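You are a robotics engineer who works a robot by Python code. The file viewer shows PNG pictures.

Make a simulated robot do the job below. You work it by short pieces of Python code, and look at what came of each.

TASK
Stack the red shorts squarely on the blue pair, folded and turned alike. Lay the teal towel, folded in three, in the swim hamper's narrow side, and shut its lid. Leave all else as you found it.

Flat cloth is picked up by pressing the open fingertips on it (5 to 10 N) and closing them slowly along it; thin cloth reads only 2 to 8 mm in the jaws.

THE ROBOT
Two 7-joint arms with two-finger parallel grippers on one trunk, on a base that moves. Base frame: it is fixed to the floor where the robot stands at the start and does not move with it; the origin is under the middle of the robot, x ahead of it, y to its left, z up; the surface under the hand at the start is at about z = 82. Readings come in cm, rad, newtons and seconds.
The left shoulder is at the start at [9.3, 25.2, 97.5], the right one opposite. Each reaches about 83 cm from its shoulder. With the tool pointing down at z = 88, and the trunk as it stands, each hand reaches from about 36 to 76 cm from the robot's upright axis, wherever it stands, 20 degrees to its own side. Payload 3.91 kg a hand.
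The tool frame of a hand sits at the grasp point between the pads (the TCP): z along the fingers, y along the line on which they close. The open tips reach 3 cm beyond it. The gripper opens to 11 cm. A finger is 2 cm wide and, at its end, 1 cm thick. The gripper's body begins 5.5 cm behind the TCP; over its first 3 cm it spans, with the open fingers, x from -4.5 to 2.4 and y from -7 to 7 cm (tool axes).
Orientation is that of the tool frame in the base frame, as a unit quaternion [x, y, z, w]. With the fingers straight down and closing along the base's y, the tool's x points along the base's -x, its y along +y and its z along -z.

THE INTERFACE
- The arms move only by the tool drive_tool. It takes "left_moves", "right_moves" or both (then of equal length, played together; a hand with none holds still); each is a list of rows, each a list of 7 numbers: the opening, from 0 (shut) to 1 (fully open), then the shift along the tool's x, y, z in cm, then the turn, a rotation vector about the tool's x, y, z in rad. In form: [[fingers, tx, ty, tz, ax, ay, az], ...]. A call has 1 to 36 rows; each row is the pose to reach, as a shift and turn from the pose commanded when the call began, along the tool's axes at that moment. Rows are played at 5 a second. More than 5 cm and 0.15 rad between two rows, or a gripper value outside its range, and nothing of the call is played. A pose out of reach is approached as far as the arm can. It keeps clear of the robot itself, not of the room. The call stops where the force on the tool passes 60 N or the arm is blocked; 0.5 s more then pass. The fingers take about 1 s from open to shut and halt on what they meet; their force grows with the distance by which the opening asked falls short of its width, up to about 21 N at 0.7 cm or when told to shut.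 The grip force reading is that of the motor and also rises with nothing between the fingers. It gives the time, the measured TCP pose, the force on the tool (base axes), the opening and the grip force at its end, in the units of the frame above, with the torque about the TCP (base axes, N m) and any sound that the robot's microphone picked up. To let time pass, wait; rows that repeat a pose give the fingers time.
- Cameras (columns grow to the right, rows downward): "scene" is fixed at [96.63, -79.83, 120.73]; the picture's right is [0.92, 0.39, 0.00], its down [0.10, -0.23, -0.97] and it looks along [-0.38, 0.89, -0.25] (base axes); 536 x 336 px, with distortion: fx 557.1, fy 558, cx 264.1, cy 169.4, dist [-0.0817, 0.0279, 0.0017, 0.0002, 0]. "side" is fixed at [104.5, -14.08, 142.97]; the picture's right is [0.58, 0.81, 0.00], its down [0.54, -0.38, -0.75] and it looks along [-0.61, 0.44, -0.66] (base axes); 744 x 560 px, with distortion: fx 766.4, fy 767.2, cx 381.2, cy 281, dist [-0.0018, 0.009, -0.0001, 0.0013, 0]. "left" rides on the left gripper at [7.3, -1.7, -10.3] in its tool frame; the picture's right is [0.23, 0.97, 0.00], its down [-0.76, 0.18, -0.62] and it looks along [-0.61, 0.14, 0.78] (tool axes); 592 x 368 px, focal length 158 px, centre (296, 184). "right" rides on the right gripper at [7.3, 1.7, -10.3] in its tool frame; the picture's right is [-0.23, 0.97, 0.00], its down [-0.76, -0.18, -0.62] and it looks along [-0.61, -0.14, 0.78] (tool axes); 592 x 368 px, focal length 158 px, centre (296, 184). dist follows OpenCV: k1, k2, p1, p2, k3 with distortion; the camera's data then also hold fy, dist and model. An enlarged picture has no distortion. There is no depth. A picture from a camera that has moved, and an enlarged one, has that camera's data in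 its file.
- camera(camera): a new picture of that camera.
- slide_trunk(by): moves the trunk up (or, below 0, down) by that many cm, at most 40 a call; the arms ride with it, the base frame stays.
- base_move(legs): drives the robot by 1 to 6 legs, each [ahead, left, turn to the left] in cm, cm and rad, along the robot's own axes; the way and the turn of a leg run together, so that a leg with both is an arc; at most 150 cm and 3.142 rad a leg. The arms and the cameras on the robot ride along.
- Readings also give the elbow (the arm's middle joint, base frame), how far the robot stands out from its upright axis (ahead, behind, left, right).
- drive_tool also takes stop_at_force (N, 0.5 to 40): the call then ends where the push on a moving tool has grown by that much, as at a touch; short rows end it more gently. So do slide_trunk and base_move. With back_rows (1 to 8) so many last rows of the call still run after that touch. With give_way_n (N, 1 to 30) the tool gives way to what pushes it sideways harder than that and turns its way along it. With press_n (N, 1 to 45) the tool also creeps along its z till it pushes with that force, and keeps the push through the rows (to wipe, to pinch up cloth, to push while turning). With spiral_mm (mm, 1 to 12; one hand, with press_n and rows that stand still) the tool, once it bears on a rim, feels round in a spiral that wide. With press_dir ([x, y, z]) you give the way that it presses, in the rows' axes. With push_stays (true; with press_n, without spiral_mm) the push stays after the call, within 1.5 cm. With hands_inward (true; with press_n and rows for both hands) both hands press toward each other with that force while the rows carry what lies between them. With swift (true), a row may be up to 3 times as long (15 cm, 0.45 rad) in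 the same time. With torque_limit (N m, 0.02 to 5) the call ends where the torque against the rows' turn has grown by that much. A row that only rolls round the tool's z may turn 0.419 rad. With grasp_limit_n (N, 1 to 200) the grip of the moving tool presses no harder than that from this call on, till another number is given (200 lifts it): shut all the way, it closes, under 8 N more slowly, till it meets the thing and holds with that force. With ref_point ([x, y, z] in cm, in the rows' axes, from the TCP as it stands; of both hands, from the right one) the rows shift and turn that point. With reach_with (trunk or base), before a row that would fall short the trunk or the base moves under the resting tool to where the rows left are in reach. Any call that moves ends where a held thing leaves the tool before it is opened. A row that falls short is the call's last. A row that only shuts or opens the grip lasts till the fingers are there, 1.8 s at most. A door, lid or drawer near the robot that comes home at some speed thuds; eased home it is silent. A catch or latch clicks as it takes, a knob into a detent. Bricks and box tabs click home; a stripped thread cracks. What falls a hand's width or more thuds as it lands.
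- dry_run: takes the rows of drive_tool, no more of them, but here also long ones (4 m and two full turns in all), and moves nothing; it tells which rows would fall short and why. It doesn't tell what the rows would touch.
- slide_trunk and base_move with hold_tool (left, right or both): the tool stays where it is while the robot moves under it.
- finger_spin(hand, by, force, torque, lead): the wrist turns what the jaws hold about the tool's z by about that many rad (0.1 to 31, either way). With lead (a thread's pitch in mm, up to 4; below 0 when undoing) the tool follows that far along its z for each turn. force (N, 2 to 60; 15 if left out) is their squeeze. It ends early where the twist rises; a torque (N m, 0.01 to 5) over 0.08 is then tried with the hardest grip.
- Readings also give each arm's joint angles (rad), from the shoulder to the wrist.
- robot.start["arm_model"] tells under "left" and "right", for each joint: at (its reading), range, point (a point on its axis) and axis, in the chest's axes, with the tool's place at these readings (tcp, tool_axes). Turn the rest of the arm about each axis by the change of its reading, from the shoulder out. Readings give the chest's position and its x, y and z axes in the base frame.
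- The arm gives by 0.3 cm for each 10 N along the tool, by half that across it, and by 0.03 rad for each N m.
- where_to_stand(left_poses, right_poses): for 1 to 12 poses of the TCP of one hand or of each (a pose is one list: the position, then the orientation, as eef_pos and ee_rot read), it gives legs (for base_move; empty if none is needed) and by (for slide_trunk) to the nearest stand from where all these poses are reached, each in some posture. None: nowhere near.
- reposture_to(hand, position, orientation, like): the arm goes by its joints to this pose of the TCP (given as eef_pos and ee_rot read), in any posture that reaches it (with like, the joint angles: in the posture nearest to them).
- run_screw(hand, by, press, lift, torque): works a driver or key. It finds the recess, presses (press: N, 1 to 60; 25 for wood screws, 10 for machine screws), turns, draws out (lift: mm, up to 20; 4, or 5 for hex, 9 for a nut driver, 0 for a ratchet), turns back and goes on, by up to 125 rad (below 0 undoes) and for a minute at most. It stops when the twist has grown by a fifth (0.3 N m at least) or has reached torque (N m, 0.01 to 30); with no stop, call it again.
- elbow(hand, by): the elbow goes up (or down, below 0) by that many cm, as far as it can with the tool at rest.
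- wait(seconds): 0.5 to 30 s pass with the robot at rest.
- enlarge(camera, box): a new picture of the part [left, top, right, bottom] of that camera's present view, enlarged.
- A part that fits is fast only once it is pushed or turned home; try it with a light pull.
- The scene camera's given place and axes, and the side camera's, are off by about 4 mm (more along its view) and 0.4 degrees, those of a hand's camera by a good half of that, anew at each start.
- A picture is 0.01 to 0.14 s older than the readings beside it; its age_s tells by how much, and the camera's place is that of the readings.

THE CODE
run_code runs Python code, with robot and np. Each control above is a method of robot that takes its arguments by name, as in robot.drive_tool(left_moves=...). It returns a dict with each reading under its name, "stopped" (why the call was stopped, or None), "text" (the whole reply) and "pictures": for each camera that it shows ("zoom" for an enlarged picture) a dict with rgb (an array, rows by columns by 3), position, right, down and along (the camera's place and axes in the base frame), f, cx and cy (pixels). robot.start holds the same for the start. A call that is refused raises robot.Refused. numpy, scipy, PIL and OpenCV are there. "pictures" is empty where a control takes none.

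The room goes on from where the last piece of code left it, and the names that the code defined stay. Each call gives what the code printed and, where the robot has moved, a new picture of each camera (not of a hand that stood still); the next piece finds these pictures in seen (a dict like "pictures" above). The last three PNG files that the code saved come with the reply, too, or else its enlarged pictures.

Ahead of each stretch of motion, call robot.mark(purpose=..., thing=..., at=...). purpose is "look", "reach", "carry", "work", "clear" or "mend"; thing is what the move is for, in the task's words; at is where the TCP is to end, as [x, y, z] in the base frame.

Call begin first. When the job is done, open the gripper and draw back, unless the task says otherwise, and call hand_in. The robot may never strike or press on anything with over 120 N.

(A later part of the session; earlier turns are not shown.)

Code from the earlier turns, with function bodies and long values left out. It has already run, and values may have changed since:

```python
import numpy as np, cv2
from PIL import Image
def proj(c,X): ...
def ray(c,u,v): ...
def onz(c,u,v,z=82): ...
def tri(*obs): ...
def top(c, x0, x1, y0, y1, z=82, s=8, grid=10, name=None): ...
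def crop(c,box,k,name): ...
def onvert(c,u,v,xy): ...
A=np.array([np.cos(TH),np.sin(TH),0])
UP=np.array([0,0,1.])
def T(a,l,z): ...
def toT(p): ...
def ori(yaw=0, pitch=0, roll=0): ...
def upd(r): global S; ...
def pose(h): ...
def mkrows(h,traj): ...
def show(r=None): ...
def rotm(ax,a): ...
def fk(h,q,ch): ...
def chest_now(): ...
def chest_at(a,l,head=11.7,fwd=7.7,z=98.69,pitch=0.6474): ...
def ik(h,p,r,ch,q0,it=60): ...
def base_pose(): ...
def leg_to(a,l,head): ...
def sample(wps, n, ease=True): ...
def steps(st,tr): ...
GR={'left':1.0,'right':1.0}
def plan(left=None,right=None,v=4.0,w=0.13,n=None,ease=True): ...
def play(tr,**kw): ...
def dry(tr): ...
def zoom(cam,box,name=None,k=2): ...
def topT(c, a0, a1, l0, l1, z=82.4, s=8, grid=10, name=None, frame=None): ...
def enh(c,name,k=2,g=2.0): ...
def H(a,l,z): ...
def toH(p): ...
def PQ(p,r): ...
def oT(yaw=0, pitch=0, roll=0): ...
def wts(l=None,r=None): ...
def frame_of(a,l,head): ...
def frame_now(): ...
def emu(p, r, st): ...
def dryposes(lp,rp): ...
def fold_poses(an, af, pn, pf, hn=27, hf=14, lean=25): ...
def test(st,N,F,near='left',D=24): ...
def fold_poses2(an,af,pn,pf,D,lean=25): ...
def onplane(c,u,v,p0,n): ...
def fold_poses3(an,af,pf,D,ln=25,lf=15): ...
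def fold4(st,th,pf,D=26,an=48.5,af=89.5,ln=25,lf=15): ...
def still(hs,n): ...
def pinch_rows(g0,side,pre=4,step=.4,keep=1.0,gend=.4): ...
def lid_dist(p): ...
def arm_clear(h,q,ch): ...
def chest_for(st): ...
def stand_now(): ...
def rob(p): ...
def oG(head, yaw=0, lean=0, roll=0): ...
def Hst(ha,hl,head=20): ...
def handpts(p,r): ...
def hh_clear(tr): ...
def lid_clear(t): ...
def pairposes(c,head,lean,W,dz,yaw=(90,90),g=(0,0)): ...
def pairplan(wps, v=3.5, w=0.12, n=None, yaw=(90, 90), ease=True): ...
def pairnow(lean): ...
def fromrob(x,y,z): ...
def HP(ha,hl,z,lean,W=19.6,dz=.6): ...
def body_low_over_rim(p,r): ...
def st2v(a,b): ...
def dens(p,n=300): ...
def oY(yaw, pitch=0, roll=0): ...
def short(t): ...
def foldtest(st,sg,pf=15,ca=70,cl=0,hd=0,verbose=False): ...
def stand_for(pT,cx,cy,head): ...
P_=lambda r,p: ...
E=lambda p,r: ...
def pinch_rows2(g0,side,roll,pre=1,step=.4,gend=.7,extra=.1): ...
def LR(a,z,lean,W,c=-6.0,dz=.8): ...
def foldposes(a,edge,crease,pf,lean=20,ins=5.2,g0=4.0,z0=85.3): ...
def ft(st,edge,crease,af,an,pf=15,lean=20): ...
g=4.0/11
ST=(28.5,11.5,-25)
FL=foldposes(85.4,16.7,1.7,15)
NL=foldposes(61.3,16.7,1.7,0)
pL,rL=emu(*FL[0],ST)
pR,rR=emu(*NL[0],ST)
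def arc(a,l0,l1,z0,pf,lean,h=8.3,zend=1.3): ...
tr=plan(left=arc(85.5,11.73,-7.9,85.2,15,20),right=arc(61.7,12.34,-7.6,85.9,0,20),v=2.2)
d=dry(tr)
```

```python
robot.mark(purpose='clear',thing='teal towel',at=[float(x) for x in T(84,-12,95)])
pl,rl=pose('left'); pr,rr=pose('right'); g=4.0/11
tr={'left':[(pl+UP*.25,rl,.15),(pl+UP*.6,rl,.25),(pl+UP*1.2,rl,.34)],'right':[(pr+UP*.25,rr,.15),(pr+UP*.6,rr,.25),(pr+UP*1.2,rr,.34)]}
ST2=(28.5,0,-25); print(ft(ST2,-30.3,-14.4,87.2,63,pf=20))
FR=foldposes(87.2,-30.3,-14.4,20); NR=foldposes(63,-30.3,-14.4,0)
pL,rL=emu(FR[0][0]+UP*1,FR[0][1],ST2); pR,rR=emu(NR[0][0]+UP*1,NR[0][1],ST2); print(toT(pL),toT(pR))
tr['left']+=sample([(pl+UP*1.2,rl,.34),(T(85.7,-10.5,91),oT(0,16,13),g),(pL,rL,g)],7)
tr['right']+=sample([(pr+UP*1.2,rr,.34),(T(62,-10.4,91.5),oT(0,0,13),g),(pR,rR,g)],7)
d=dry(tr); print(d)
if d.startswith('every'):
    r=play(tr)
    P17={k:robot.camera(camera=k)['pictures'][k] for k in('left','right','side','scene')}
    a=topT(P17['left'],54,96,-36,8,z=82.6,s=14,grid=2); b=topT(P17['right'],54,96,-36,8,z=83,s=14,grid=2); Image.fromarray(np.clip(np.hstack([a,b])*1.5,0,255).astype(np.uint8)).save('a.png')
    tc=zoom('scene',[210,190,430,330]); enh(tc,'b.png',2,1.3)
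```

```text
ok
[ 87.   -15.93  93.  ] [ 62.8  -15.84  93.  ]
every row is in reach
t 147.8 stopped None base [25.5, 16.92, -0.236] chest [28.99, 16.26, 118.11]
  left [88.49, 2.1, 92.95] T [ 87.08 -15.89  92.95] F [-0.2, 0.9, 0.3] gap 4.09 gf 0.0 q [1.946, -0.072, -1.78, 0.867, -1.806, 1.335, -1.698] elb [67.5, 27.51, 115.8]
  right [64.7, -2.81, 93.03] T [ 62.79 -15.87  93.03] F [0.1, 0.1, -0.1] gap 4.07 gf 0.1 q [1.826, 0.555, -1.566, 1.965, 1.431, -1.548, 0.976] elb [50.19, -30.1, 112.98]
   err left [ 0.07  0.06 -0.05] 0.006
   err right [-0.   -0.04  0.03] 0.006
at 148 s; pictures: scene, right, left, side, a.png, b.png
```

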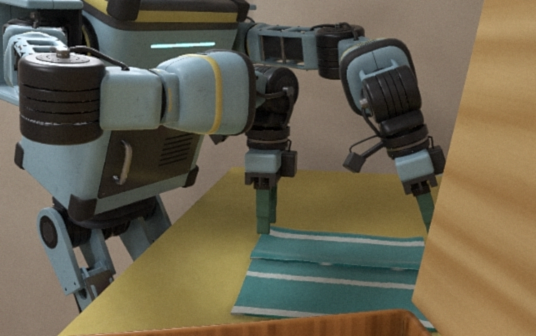

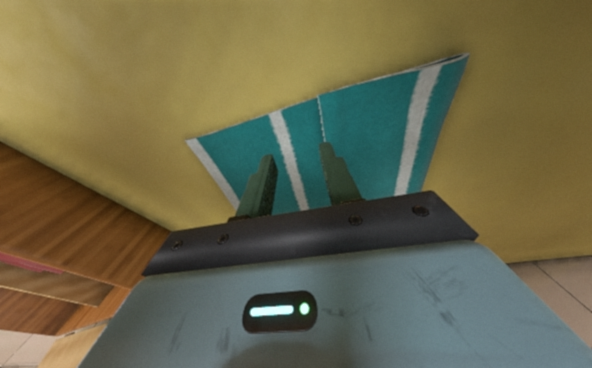

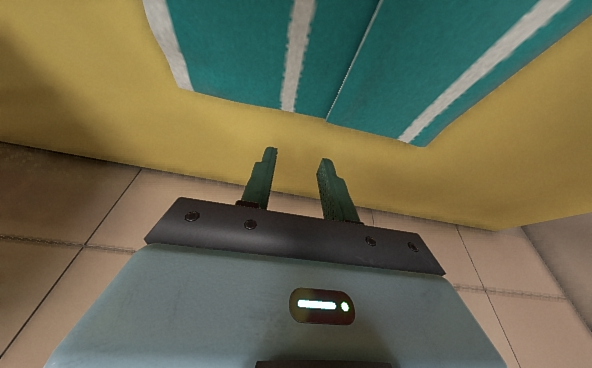

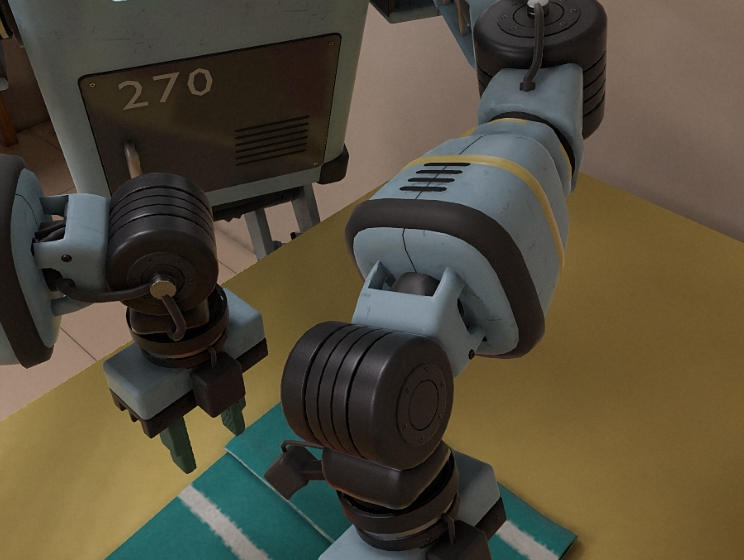

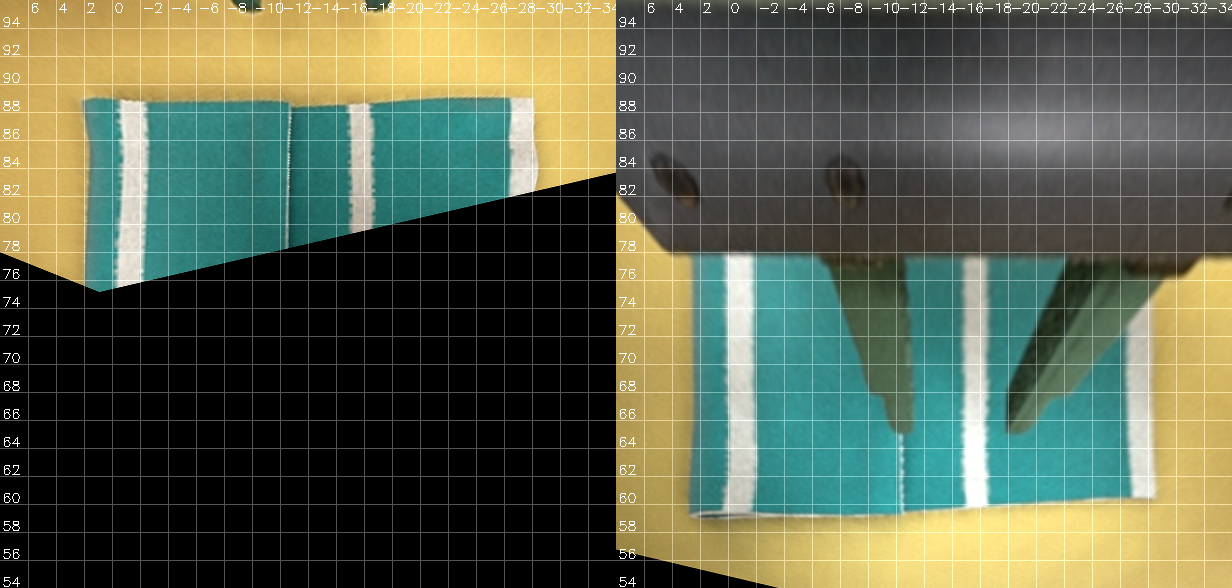

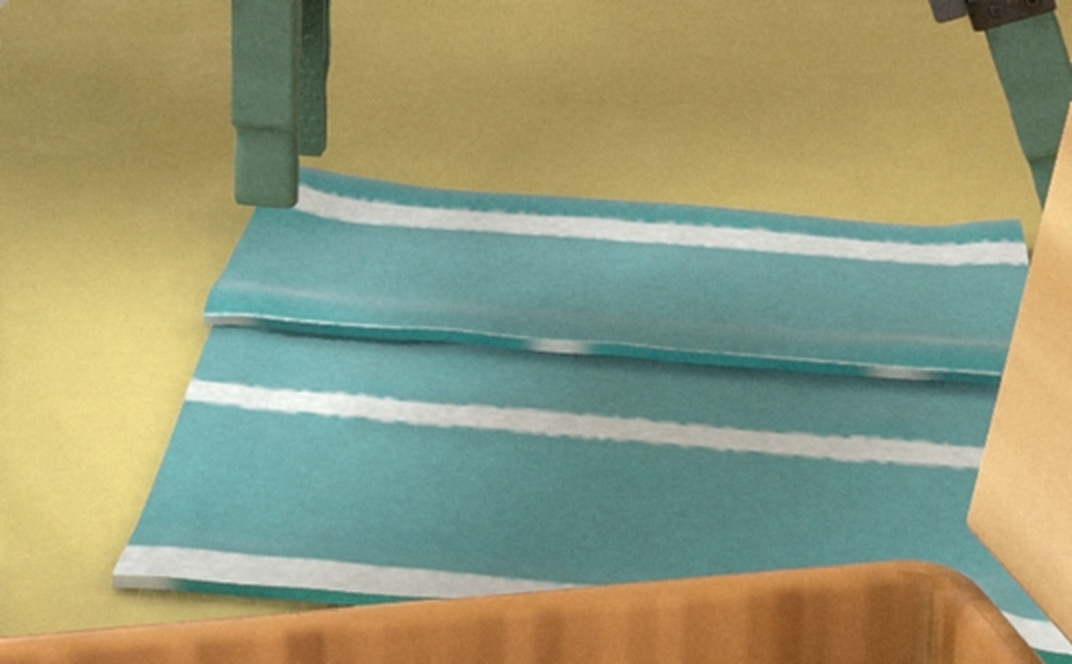

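```python
robot.mark(purpose='reach',thing='teal towel',at=[float(x) for x in T(86.8,-27,85.2)])
r=upd(robot.base_move(legs=[leg_to(ST2[0],ST2[1],11.7+ST2[2])])); show(r); print(stand_now())
P18={k:robot.camera(camera=k)['pictures'][k] for k in('left','right','side','scene')}
a=topT(P18['left'],76,94,-36,-18,z=82.3,s=25,grid=2); b=topT(P18['right'],54,72,-36,-18,z=82.9,s=25,grid=2); Image.fromarray(np.clip(np.hstack([a,b])*1.5,0,255).astype(np.uint8)).save('a.png')
```

```text
t 149.7 stopped None base [27.9, 5.8, -0.232] chest [31.43, 5.2, 118.13]
  left [91.01, -8.58, 92.94] T [ 87.38 -26.86  92.94] F [-0.6, 1.0, 0.1] gap 4.09 gf 0.1 q [1.946, -0.07, -1.78, 0.869, -1.806, 1.335, -1.698] elb [69.81, 16.79, 115.8]
  right [67.24, -13.62, 92.99] T [ 63.08 -26.97  92.99] F [0.2, 0.2, -0.1] gap 4.07 gf 0.1 q [1.826, 0.555, -1.566, 1.965, 1.431, -1.548, 0.976] elb [52.91, -41.02, 113.0]
(np.float64(28.5), np.float64(0.02), np.float64(-24.9926208470351))
at 150 s; pictures: scene, right, left, side, a.png
```

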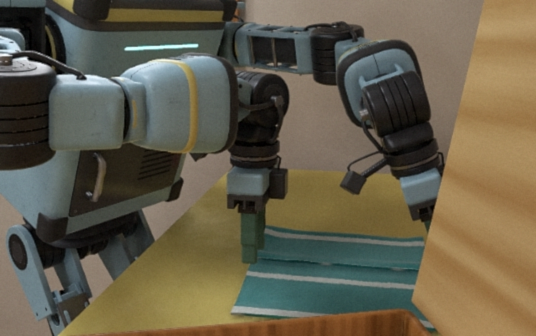

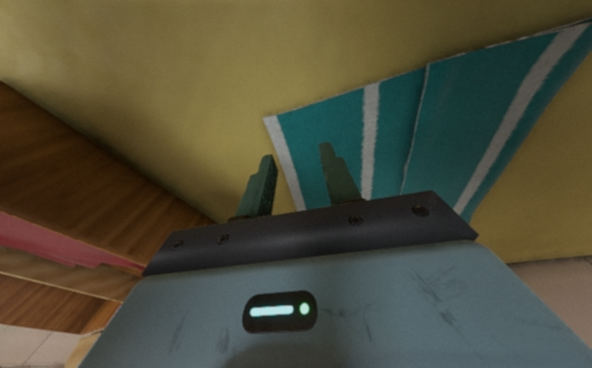

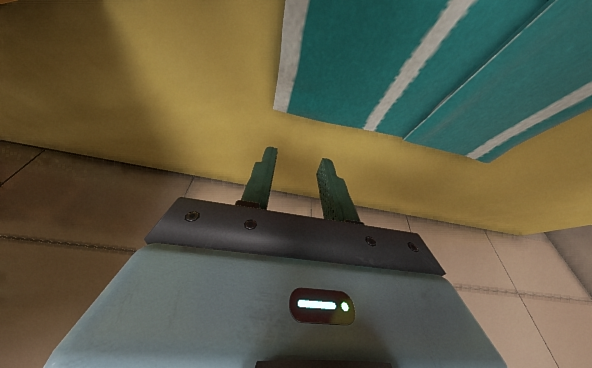

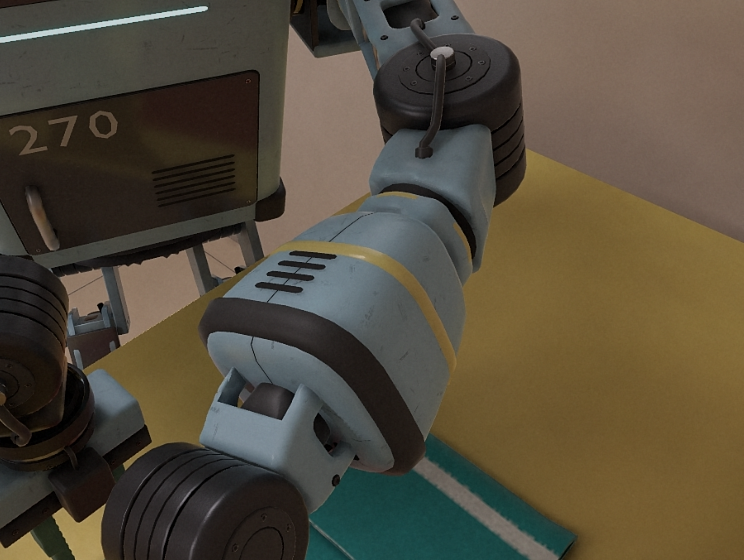

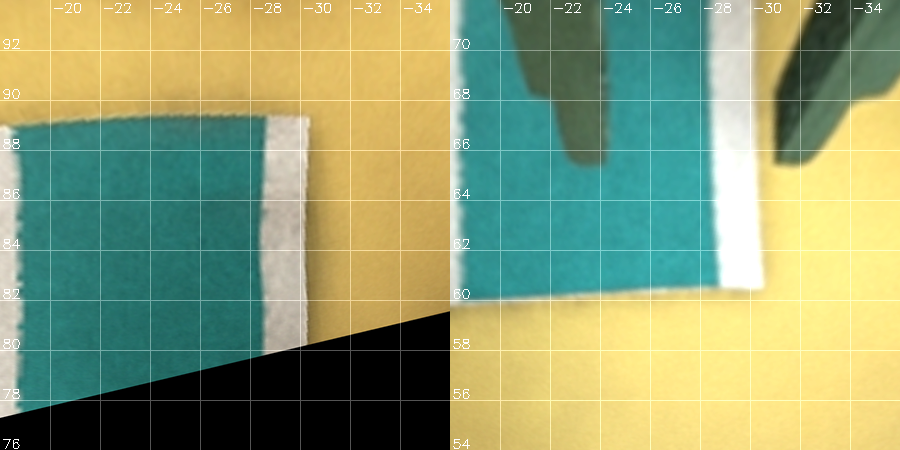

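```python
tr=plan(left=[(T(86.3,-27.15,85.7),oT(0,20),g)],right=[(T(63.0,-27.2,86.3),oT(0,0),g)],v=2.2)
d=dry(tr); print(d)
if d.startswith('every'):
    r=play(tr)
    r=upd(robot.drive_tool(left_moves=pinch_rows(4.0,1,pre=5,gend=.7)[:-1],right_moves=pinch_rows(4.0,1,pre=5,gend=.7)[:-1],press_n=7)); show(r); GR['left']=GR['right']=0
    zl=zoom('left',[200,60,420,220]); enh(zl,'a.png',1,1.5); zr=zoom('right',[200,60,420,220]); enh(zr,'b.png',1,1.5)
```

```text
every row is in reach
t 151.1 stopped None base [27.91, 5.78, -0.232] chest [31.42, 5.22, 118.14]
  left [90.04, -9.05, 85.71] T [ 86.33 -27.12  85.71] F [-0.3, 0.9, 0.1] gap 4.09 gf 0.0 q [1.826, -0.117, -1.834, 0.792, -1.862, 1.232, -1.682] elb [68.81, 15.5, 111.8]
  right [67.23, -13.86, 86.3] T [ 63.02 -27.21  86.3 ] F [0.0, 0.2, 0.0] gap 4.07 gf 0.1 q [1.712, 0.545, -1.632, 1.909, 1.293, -1.464, 0.953] elb [52.39, -40.61, 109.4]
   err left [0.03 0.04 0.01] 0.005
   err right [ 0.02 -0.    0.  ] 0.003
t 159.0 stopped None base [27.91, 5.78, -0.232] chest [31.34, 5.21, 118.11]
  left [90.07, -7.55, 84.93] T [ 86.67 -25.66  84.93] F [-0.7, -1.5, 7.1] gap 0.66 gf 6.1 q [1.822, -0.065, -1.845, 0.862, -1.876, 1.22, -1.656] elb [69.5, 17.09, 111.59]
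  right [66.88, -12.3, 85.68] T [ 63.   -25.61  85.68] F [0.2, -1.2, 6.8] gap 0.66 gf 4.8 q [1.693, 0.508, -1.634, 1.906, 1.269, -1.464, 0.988] elb [53.0, -39.61, 108.7]
at 159 s; pictures: scene, right, left, side, a.png, b.png
```

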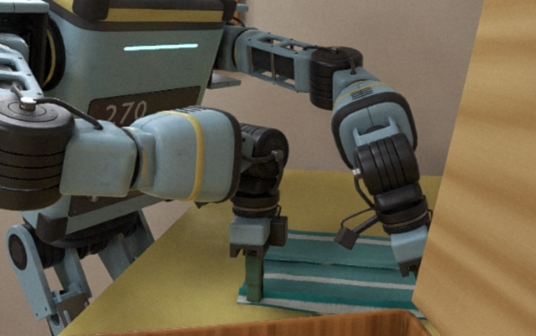

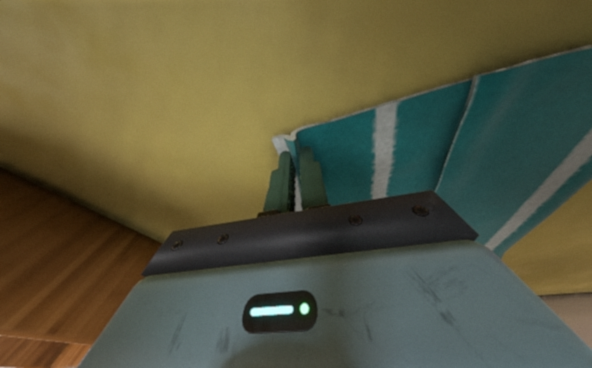

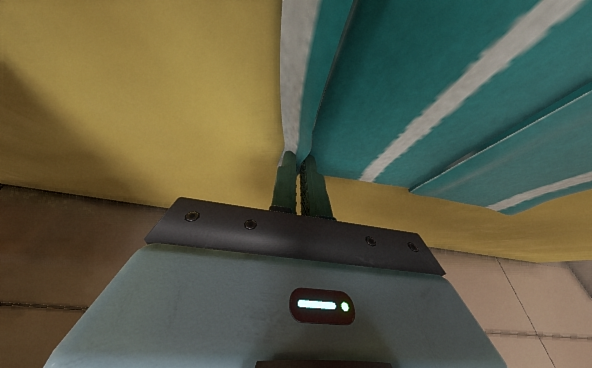

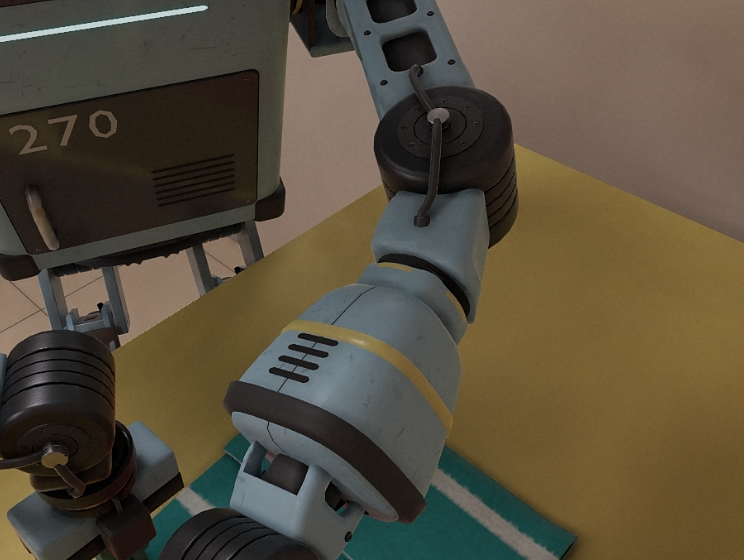

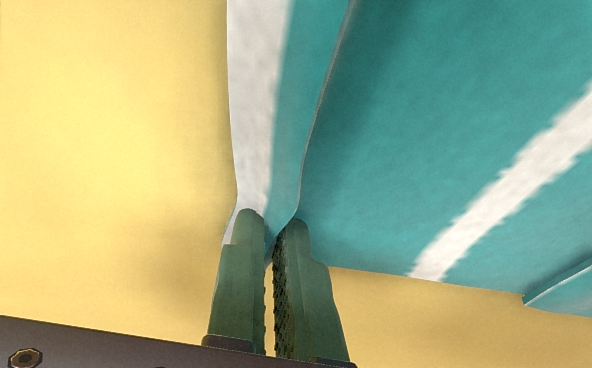

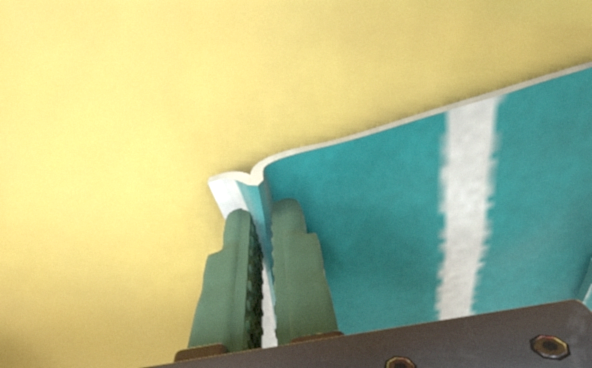

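```python
robot.mark(purpose='work',thing='teal towel',at=[float(x) for x in T(85.6,-2.5,87.4)])
def shifted(w,da): return [(p+A*da*f,r_,g_) for (p,r_,g_),f in zip(w,(.15,.5,.85,1))]
tr=plan(left=shifted(arc(86.67,-25.66,-3.7,85.2,20,20,h=9.6,zend=2.5),-1.0),right=shifted(arc(63.0,-25.6,-3.4,85.9,0,20,h=9.6,zend=2.5),-1.1),v=2.3)
d=dry(tr); print(len(tr['left']),d)
if d.startswith('every'):
    r=play(tr)
    tc=zoom('scene',[210,190,430,330]); enh(tc,'b.png',2,1.3)
    zr=zoom('right',[150,40,450,215]); enh(zr,'c.png',2,1.5)
```

```text
18 every row is in reach
t 163.1 stopped None base [27.91, 5.78, -0.232] chest [31.44, 5.25, 118.12]
  left [84.37, 14.81, 87.25] T [85.62 -2.61 87.25] F [-0.6, 0.6, 1.0] gap 0.43 gf 21.4 q [1.874, 0.869, -1.864, 1.934, -2.19, 0.939, -1.339] elb [67.1, 46.99, 114.2]
  right [61.17, 10.28, 87.92] T [61.98 -2.34 87.92] F [0.5, 0.1, -0.1] gap 0.57 gf 3.6 q [1.768, -0.314, -1.768, 1.539, 1.344, -1.782, 1.454] elb [59.69, -13.8, 110.51]
   err left [-0.07  0.12 -0.28] 0.005
   err right [ 0.07  0.05 -0.3 ] 0.006
at 163 s; pictures: scene, right, left, side, b.png, c.png
```

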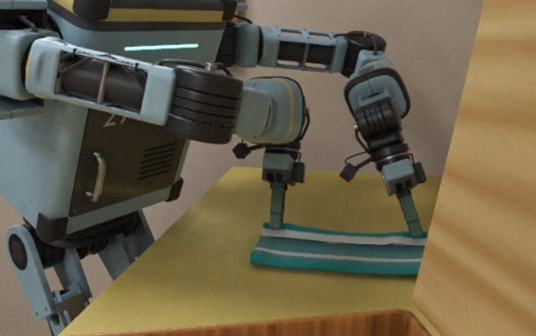

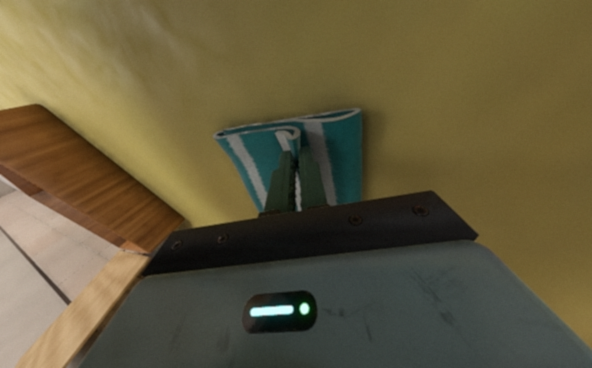

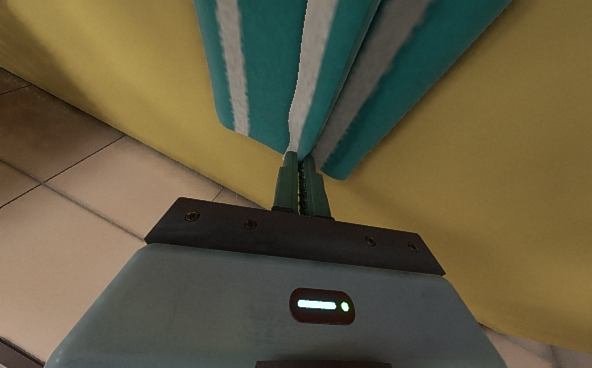

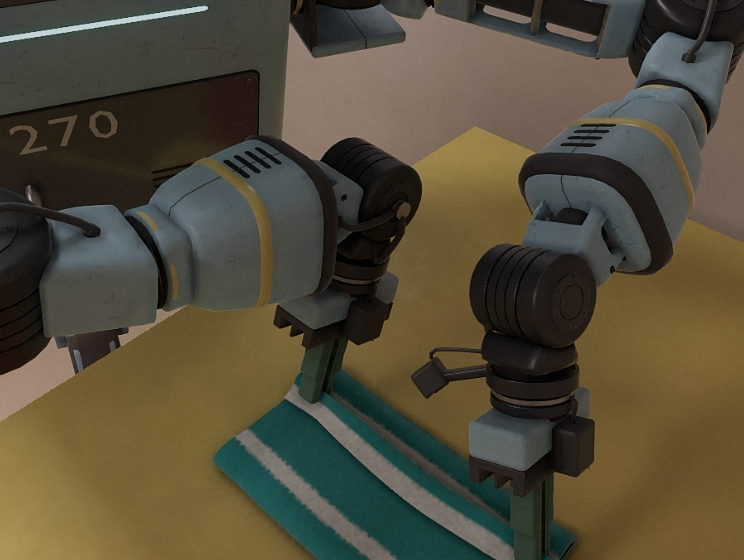

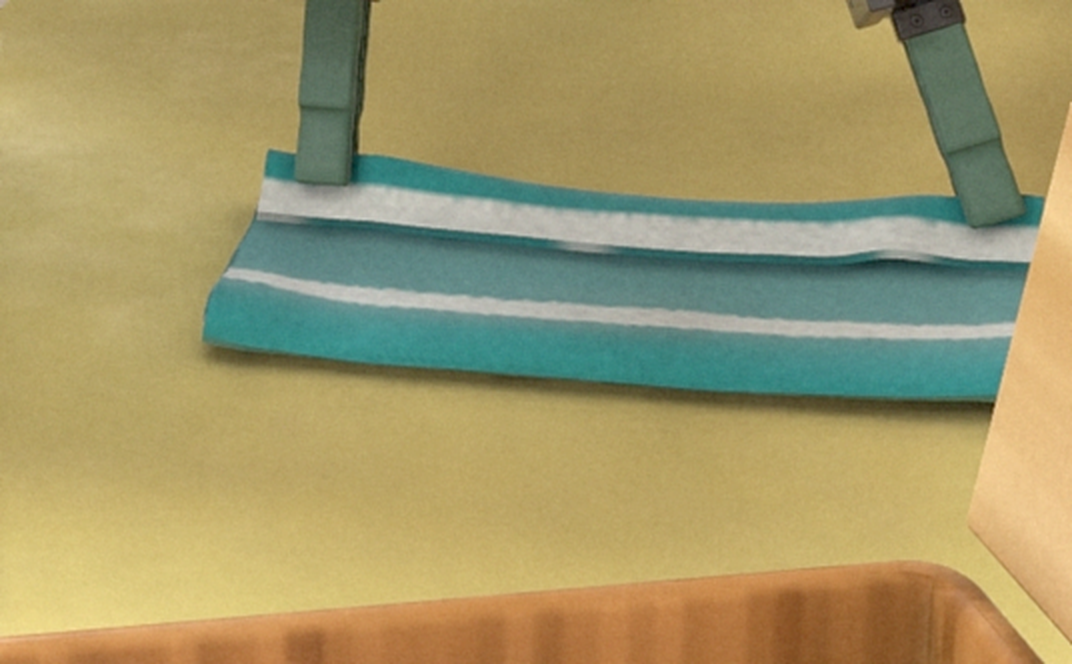

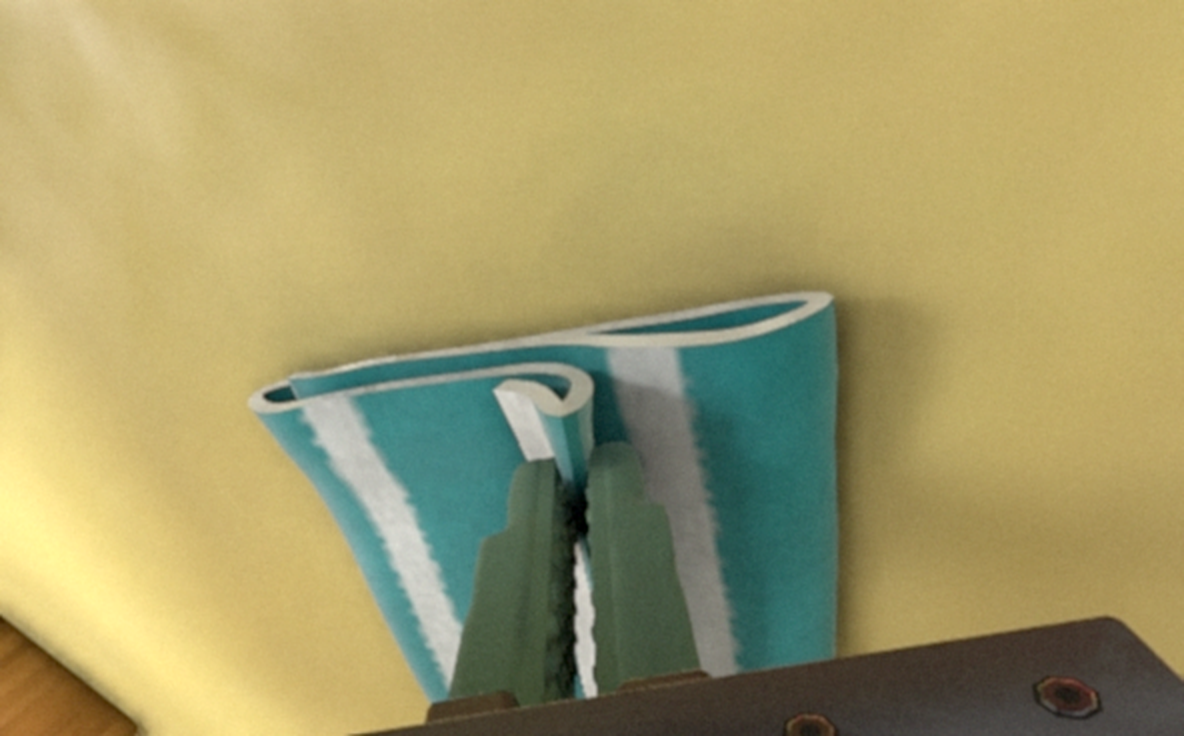

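```python
robot.mark(purpose='clear',thing='teal towel',at=[float(x) for x in T(85,-6.5,94)])
pl,rl=pose('left'); pr,rr=pose('right'); g=5.0/11
tr={'left':[(pl+UP*.25,rl,.15),(pl+UP*.6,rl,.25),(pl+UP*1.2,rl,.34)],'right':[(pr+UP*.25,rr,.15),(pr+UP*.6,rr,.25),(pr+UP*1.2,rr,.34)]}
tr['left']+=sample([(pl+UP*1.2,rl,.34),(T(85.6,-1.8,92),oT(0,20,-13),.4),(T(84.8,-6.3,94),oT(0,20,0),g)],7)
tr['right']+=sample([(pr+UP*1.2,rr,.34),(T(62,-1.5,92.6),oT(0,0,-13),.4),(T(62.3,-6.3,94.5),oT(0,0,0),g)],7)
d=dry(tr); print(d,min(hh_clear(tr)))
if d.startswith('every'):
    r=play(tr)
    P19={k:robot.camera(camera=k)['pictures'][k] for k in('left','right','side','scene')}
    a=topT(P19['left'],54,96,-20,8,z=83.4,s=16,grid=2); b=topT(P19['right'],54,96,-20,8,z=84,s=16,grid=2); c=topT(P19['side'],54,96,-20,8,z=83.8,s=16,grid=2); Image.fromarray(np.clip(np.hstack([a,b,c])*1.5,0,255).astype(np.uint8)).save('a.png')
    tc=zoom('scene',[210,190,430,330]); enh(tc,'b.png',2,1.3)
    zr=zoom('right',[150,20,450,215]); enh(zr,'c.png',2,1.5)
```

```text
every row is in reach 7.6
t 165.9 stopped None base [27.91, 5.78, -0.232] chest [31.46, 5.19, 118.05]
  left [84.31, 11.02, 93.97] T [84.79 -6.31 93.97] F [-0.3, 0.8, -0.2] gap 5.1 gf 0.0 q [2.058, 0.607, -1.843, 1.827, -1.92, 1.374, -1.424] elb [70.9, 39.0, 118.9]
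  right [62.23, 6.38, 94.46] T [62.23 -6.37 94.46] F [0.2, 0.0, -0.2] gap 4.91 gf 0.0 q [1.808, 0.003, -1.546, 1.841, 1.414, -1.635, 1.395] elb [60.21, -24.39, 111.9]
   err left [-0.01 -0.01 -0.03] 0.006
   err right [-0.05 -0.08 -0.04] 0.006
at 166 s; pictures: scene, right, left, side, a.png, b.png, c.png
```

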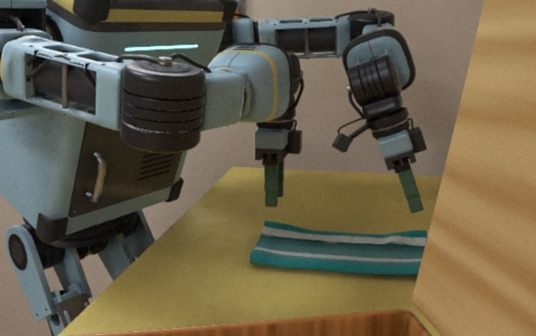

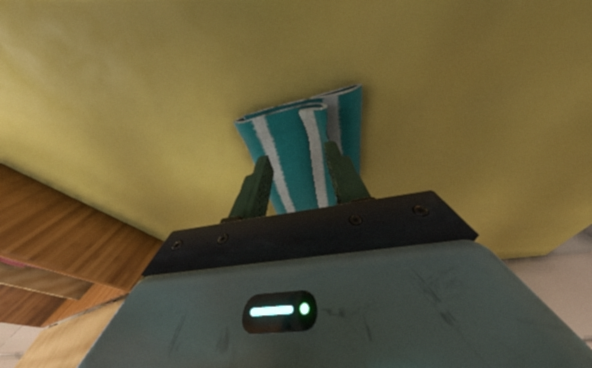

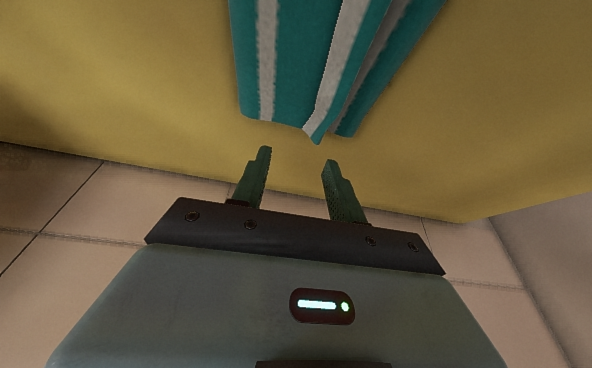

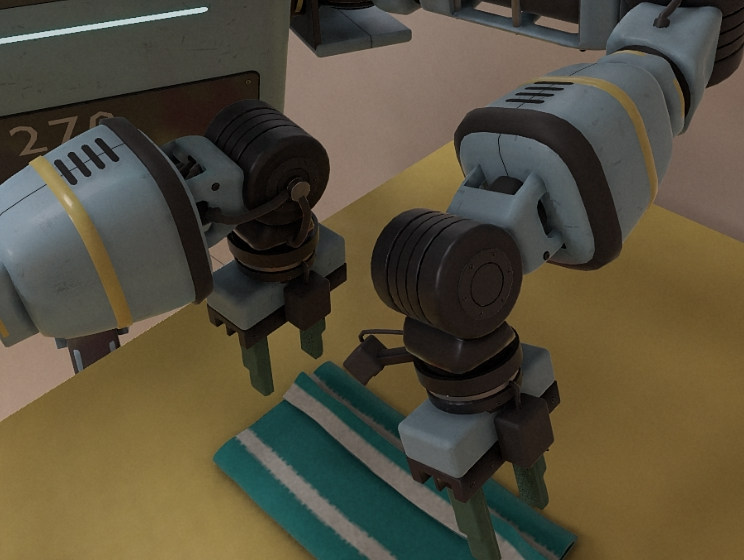

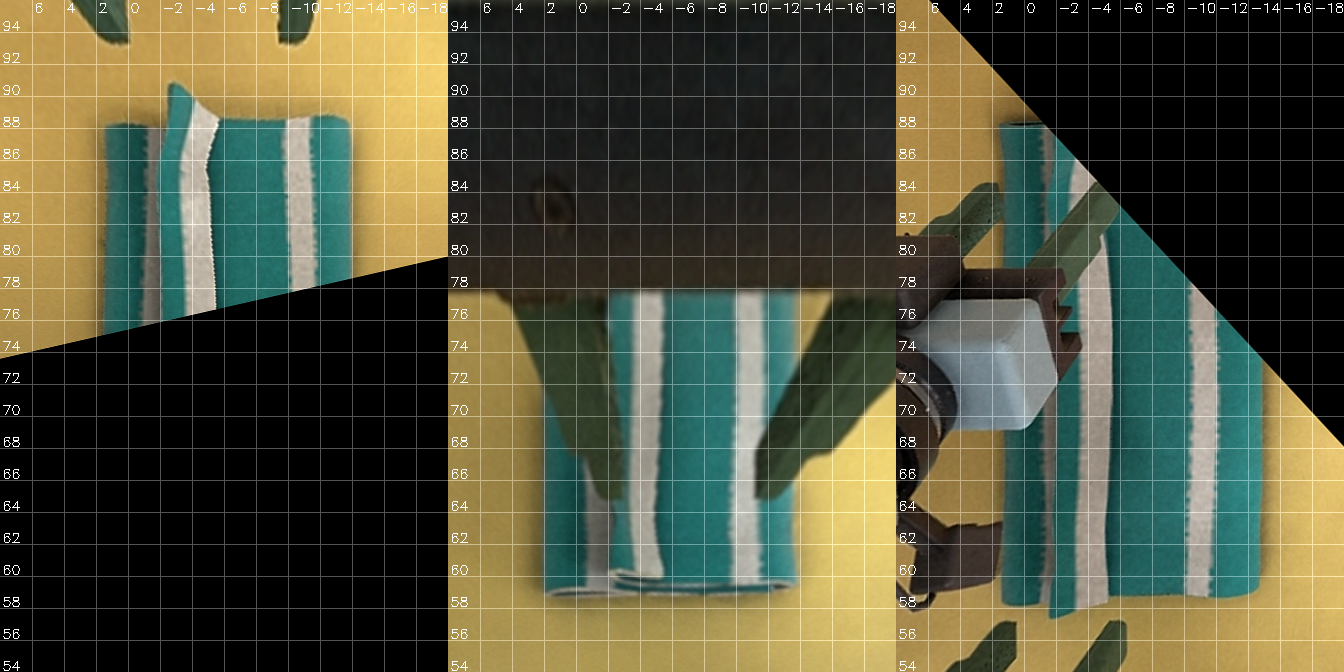

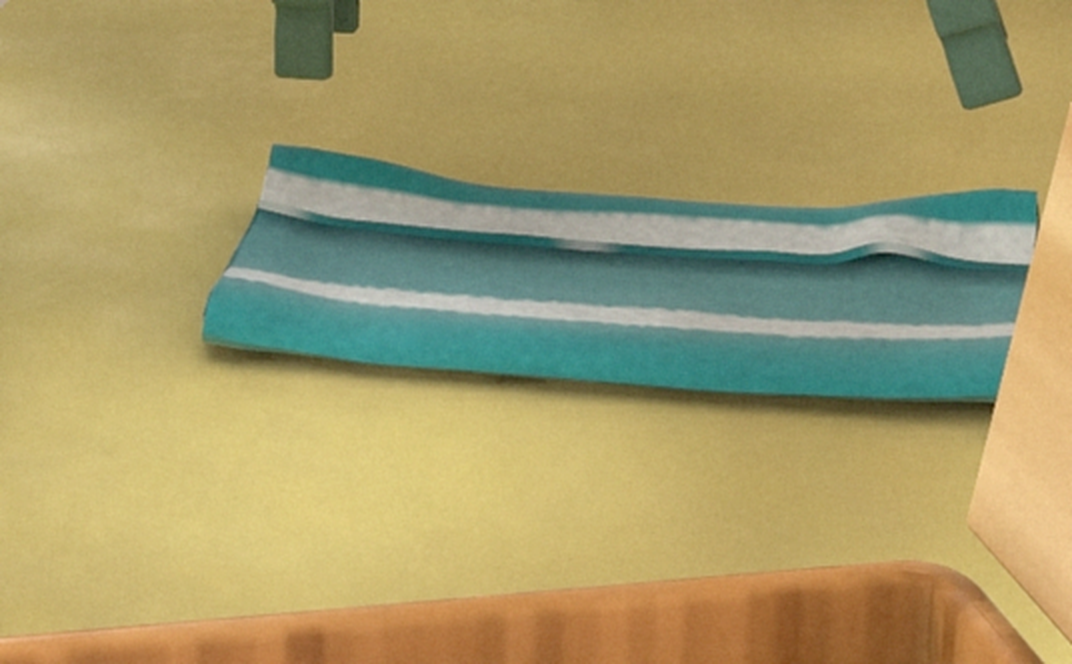

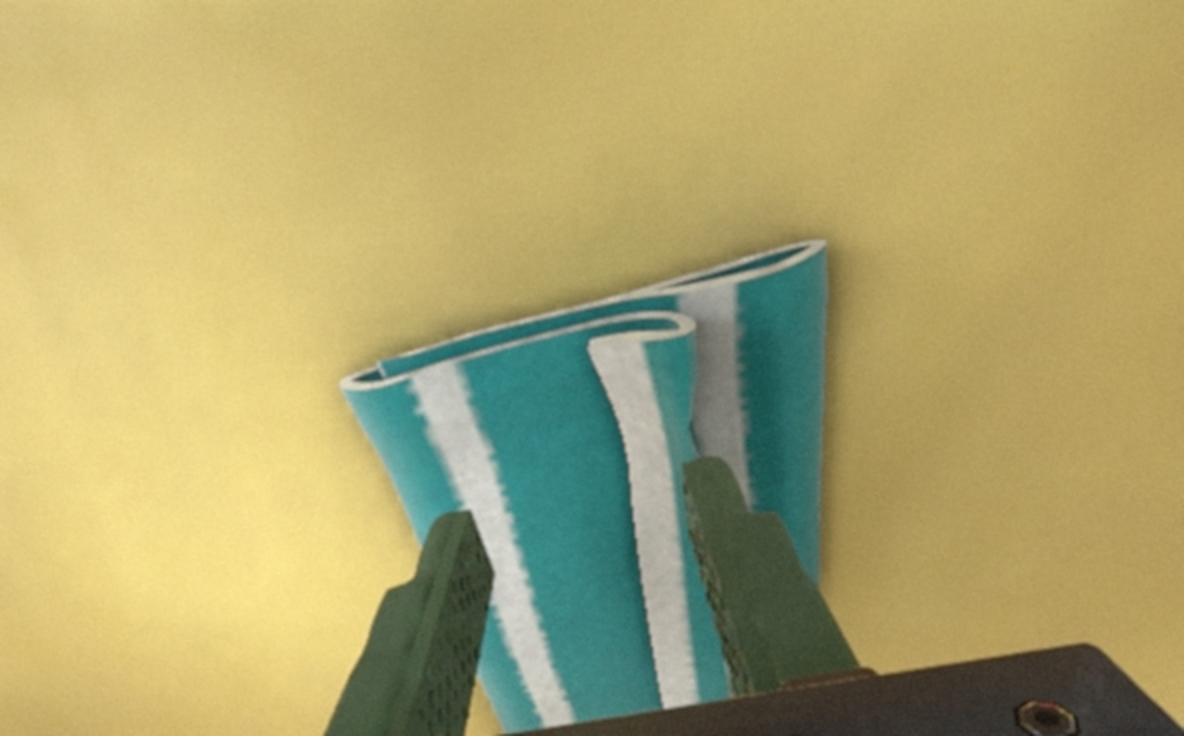

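```python
robot.mark(purpose='mend',thing='teal towel',at=[float(x) for x in T(84.6,-4.5,86)])
g=1.3/11
tr=plan(left=[(T(84.6,-7.6,90),oT(0,20,7),g),(T(84.6,-8.4,86.2),oT(0,20,10),g)],right=[(T(62.3,-7.5,90.6),oT(0,0,7),g),(T(62.3,-8.2,86.9),oT(0,0,10),g)],v=1.8)
d=dry(tr); print(len(tr['left']),d)
if d.startswith('every'):
    r=play(tr)
    r=upd(robot.drive_tool(left_moves=[[g,0,0,0,0,0,0]]*5,right_moves=[[g,0,0,0,0,0,0]]*5,press_n=4)); show(r)
    zl=zoom('left',[200,60,420,220]); enh(zl,'a.png',2,1.5); zr=zoom('right',[200,60,420,220]); enh(zr,'b.png',2,1.5)
```

```text
6 every row is in reach
t 167.6 stopped None base [27.91, 5.78, -0.232] chest [31.44, 5.23, 118.09]
  left [84.51, 8.95, 86.09] T [84.57 -8.37 86.09] F [-0.4, 0.9, 0.6] gap 1.41 gf 0.0 q [1.944, 0.401, -1.946, 1.6, -1.948, 1.401, -1.431] elb [72.21, 32.31, 115.32]
  right [62.68, 4.65, 86.84] T [62.32 -8.16 86.84] F [0.3, 0.4, 0.7] gap 1.39 gf 0.2 q [1.642, 0.152, -1.609, 1.85, 1.292, -1.412, 1.271] elb [57.71, -28.91, 106.4]
   err left [-0.04  0.02 -0.11] 0.005
   err right [ 0.01  0.05 -0.06] 0.008
t 169.1 stopped None base [27.91, 5.78, -0.232] chest [31.41, 5.22, 118.09]
  left [84.64, 9.08, 85.72] T [84.72 -8.27 85.72] F [-0.4, 0.4, 2.8] gap 1.08 gf 0.1 q [1.937, 0.401, -1.948, 1.59, -1.953, 1.393, -1.436] elb [72.12, 32.38, 115.11]
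  right [62.63, 4.71, 86.61] T [62.28 -8.09 86.61] F [0.5, 0.5, 2.8] gap 1.3 gf 0.1 q [1.637, 0.148, -1.613, 1.847, 1.285, -1.41, 1.271] elb [57.7, -28.81, 106.2]
at 169 s; pictures: scene, right, left, side, a.png, b.png
```

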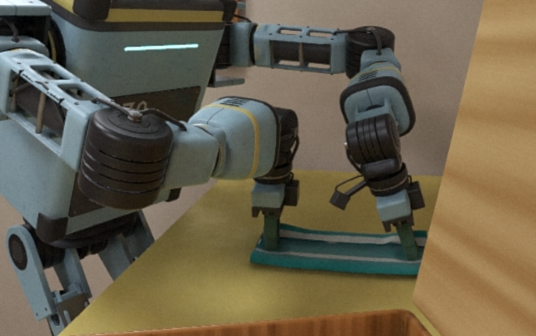

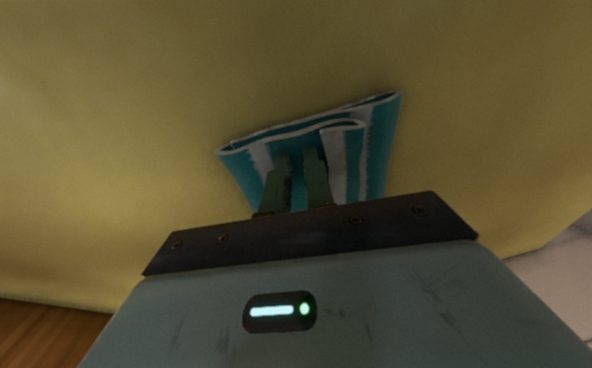

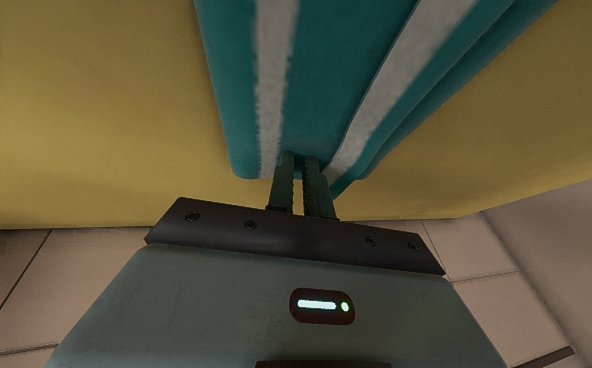

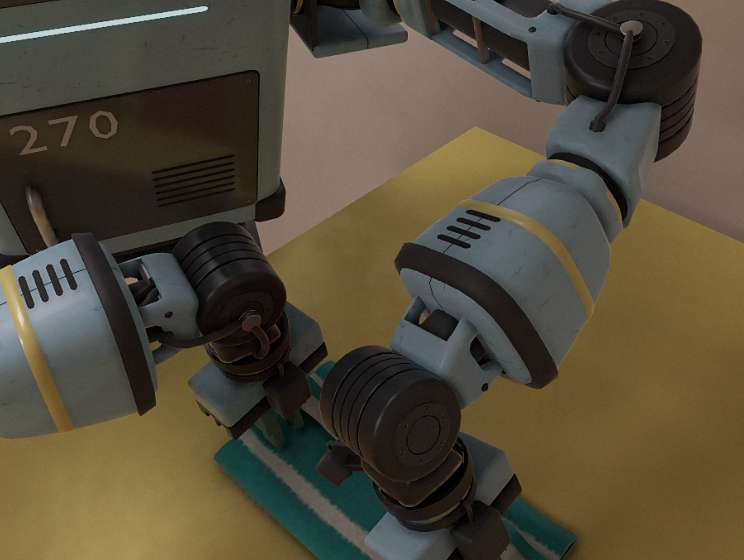

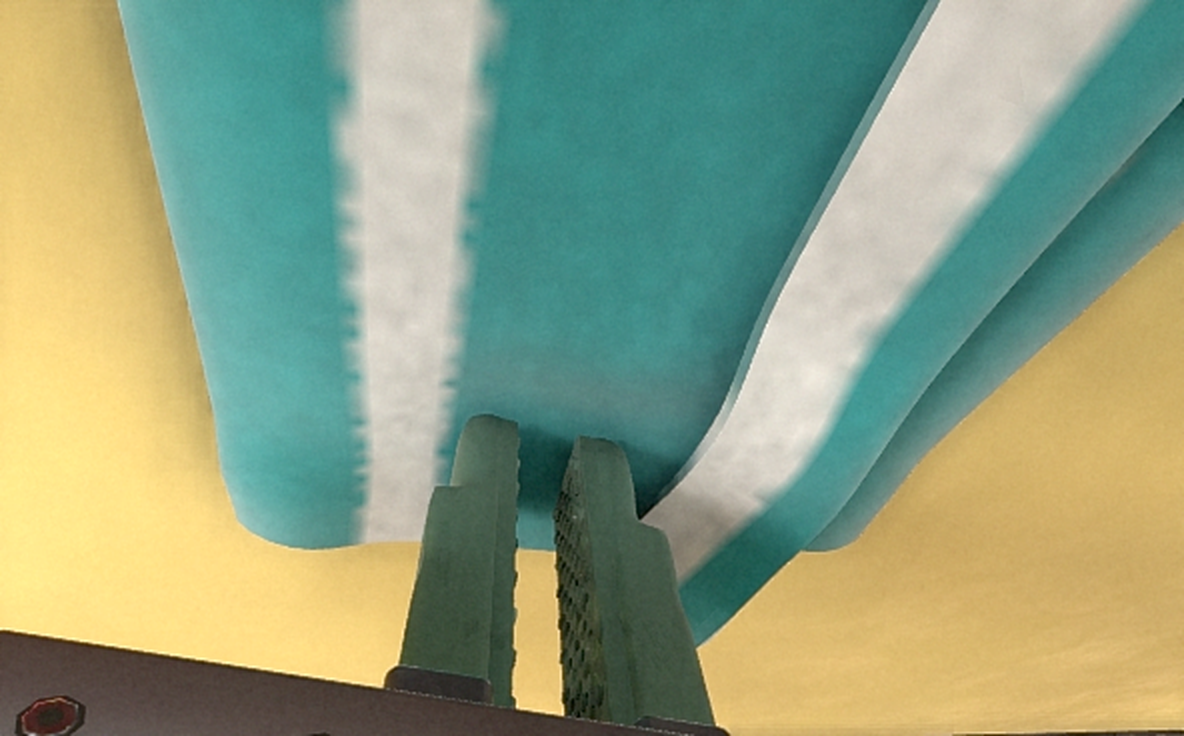

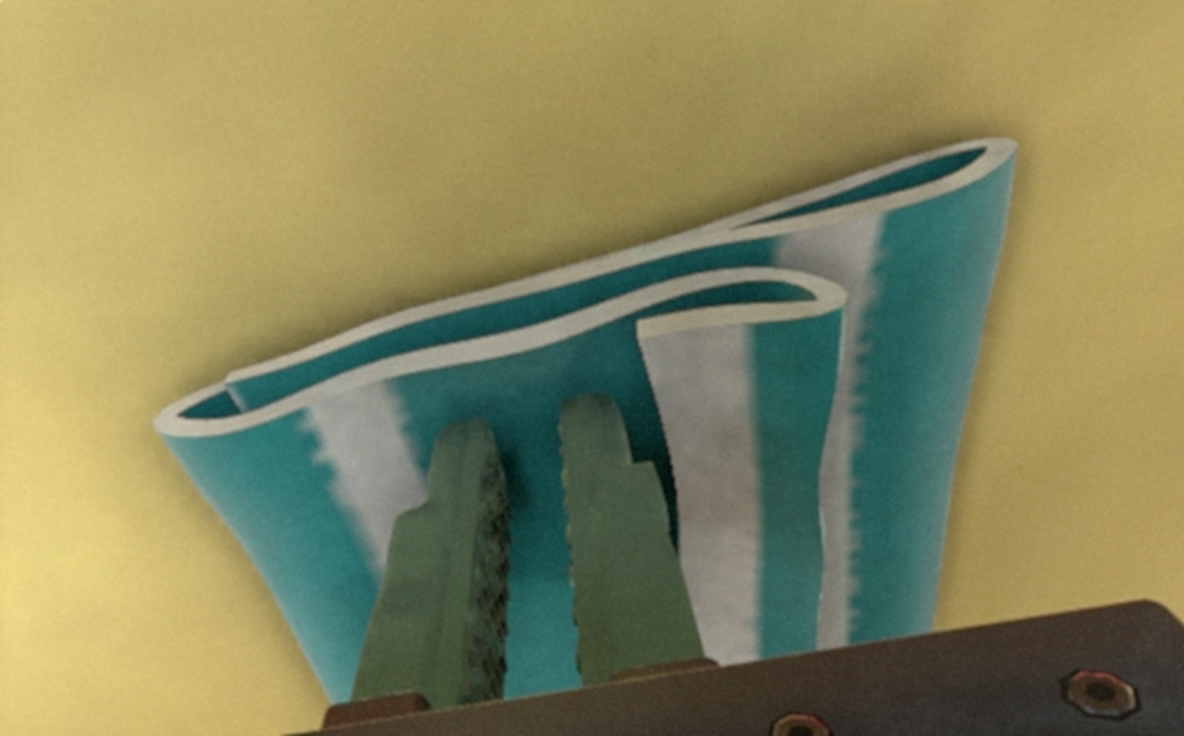

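```python
rows=[[float(gg/11),0,float((gg-1.3)/2),0.03,0,0,0] for gg in np.arange(1.9,8.0,.6)]
r=upd(robot.drive_tool(left_moves=rows,right_moves=rows)); show(r); GR['left']=GR['right']=rows[-1][0]
zl=zoom('left',[180,40,440,220]); enh(zl,'a.png',2,1.5); zr=zoom('right',[180,60,420,220]); enh(zr,'b.png',2,1.5)
tc=zoom('scene',[230,190,430,300]); enh(tc,'c.png',2,1.3)
```

```text
t 171.7 stopped None base [27.91, 5.78, -0.232] chest [31.41, 5.22, 118.09]
  left [84.0, 12.22, 86.29] T [84.73 -5.07 86.29] F [-0.5, -0.4, 3.0] gap 7.9 gf 0.1 q [1.96, 0.499, -1.962, 1.7, -1.977, 1.391, -1.429] elb [71.7, 35.62, 115.79]
  right [61.98, 7.92, 87.14] T [62.3  -4.81 87.14] F [0.5, -0.7, 2.1] gap 7.87 gf 0.3 q [1.635, 0.054, -1.611, 1.806, 1.271, -1.433, 1.321] elb [58.41, -25.7, 106.21]
at 172 s; pictures: scene, right, left, side, a.png, b.png, c.png
```

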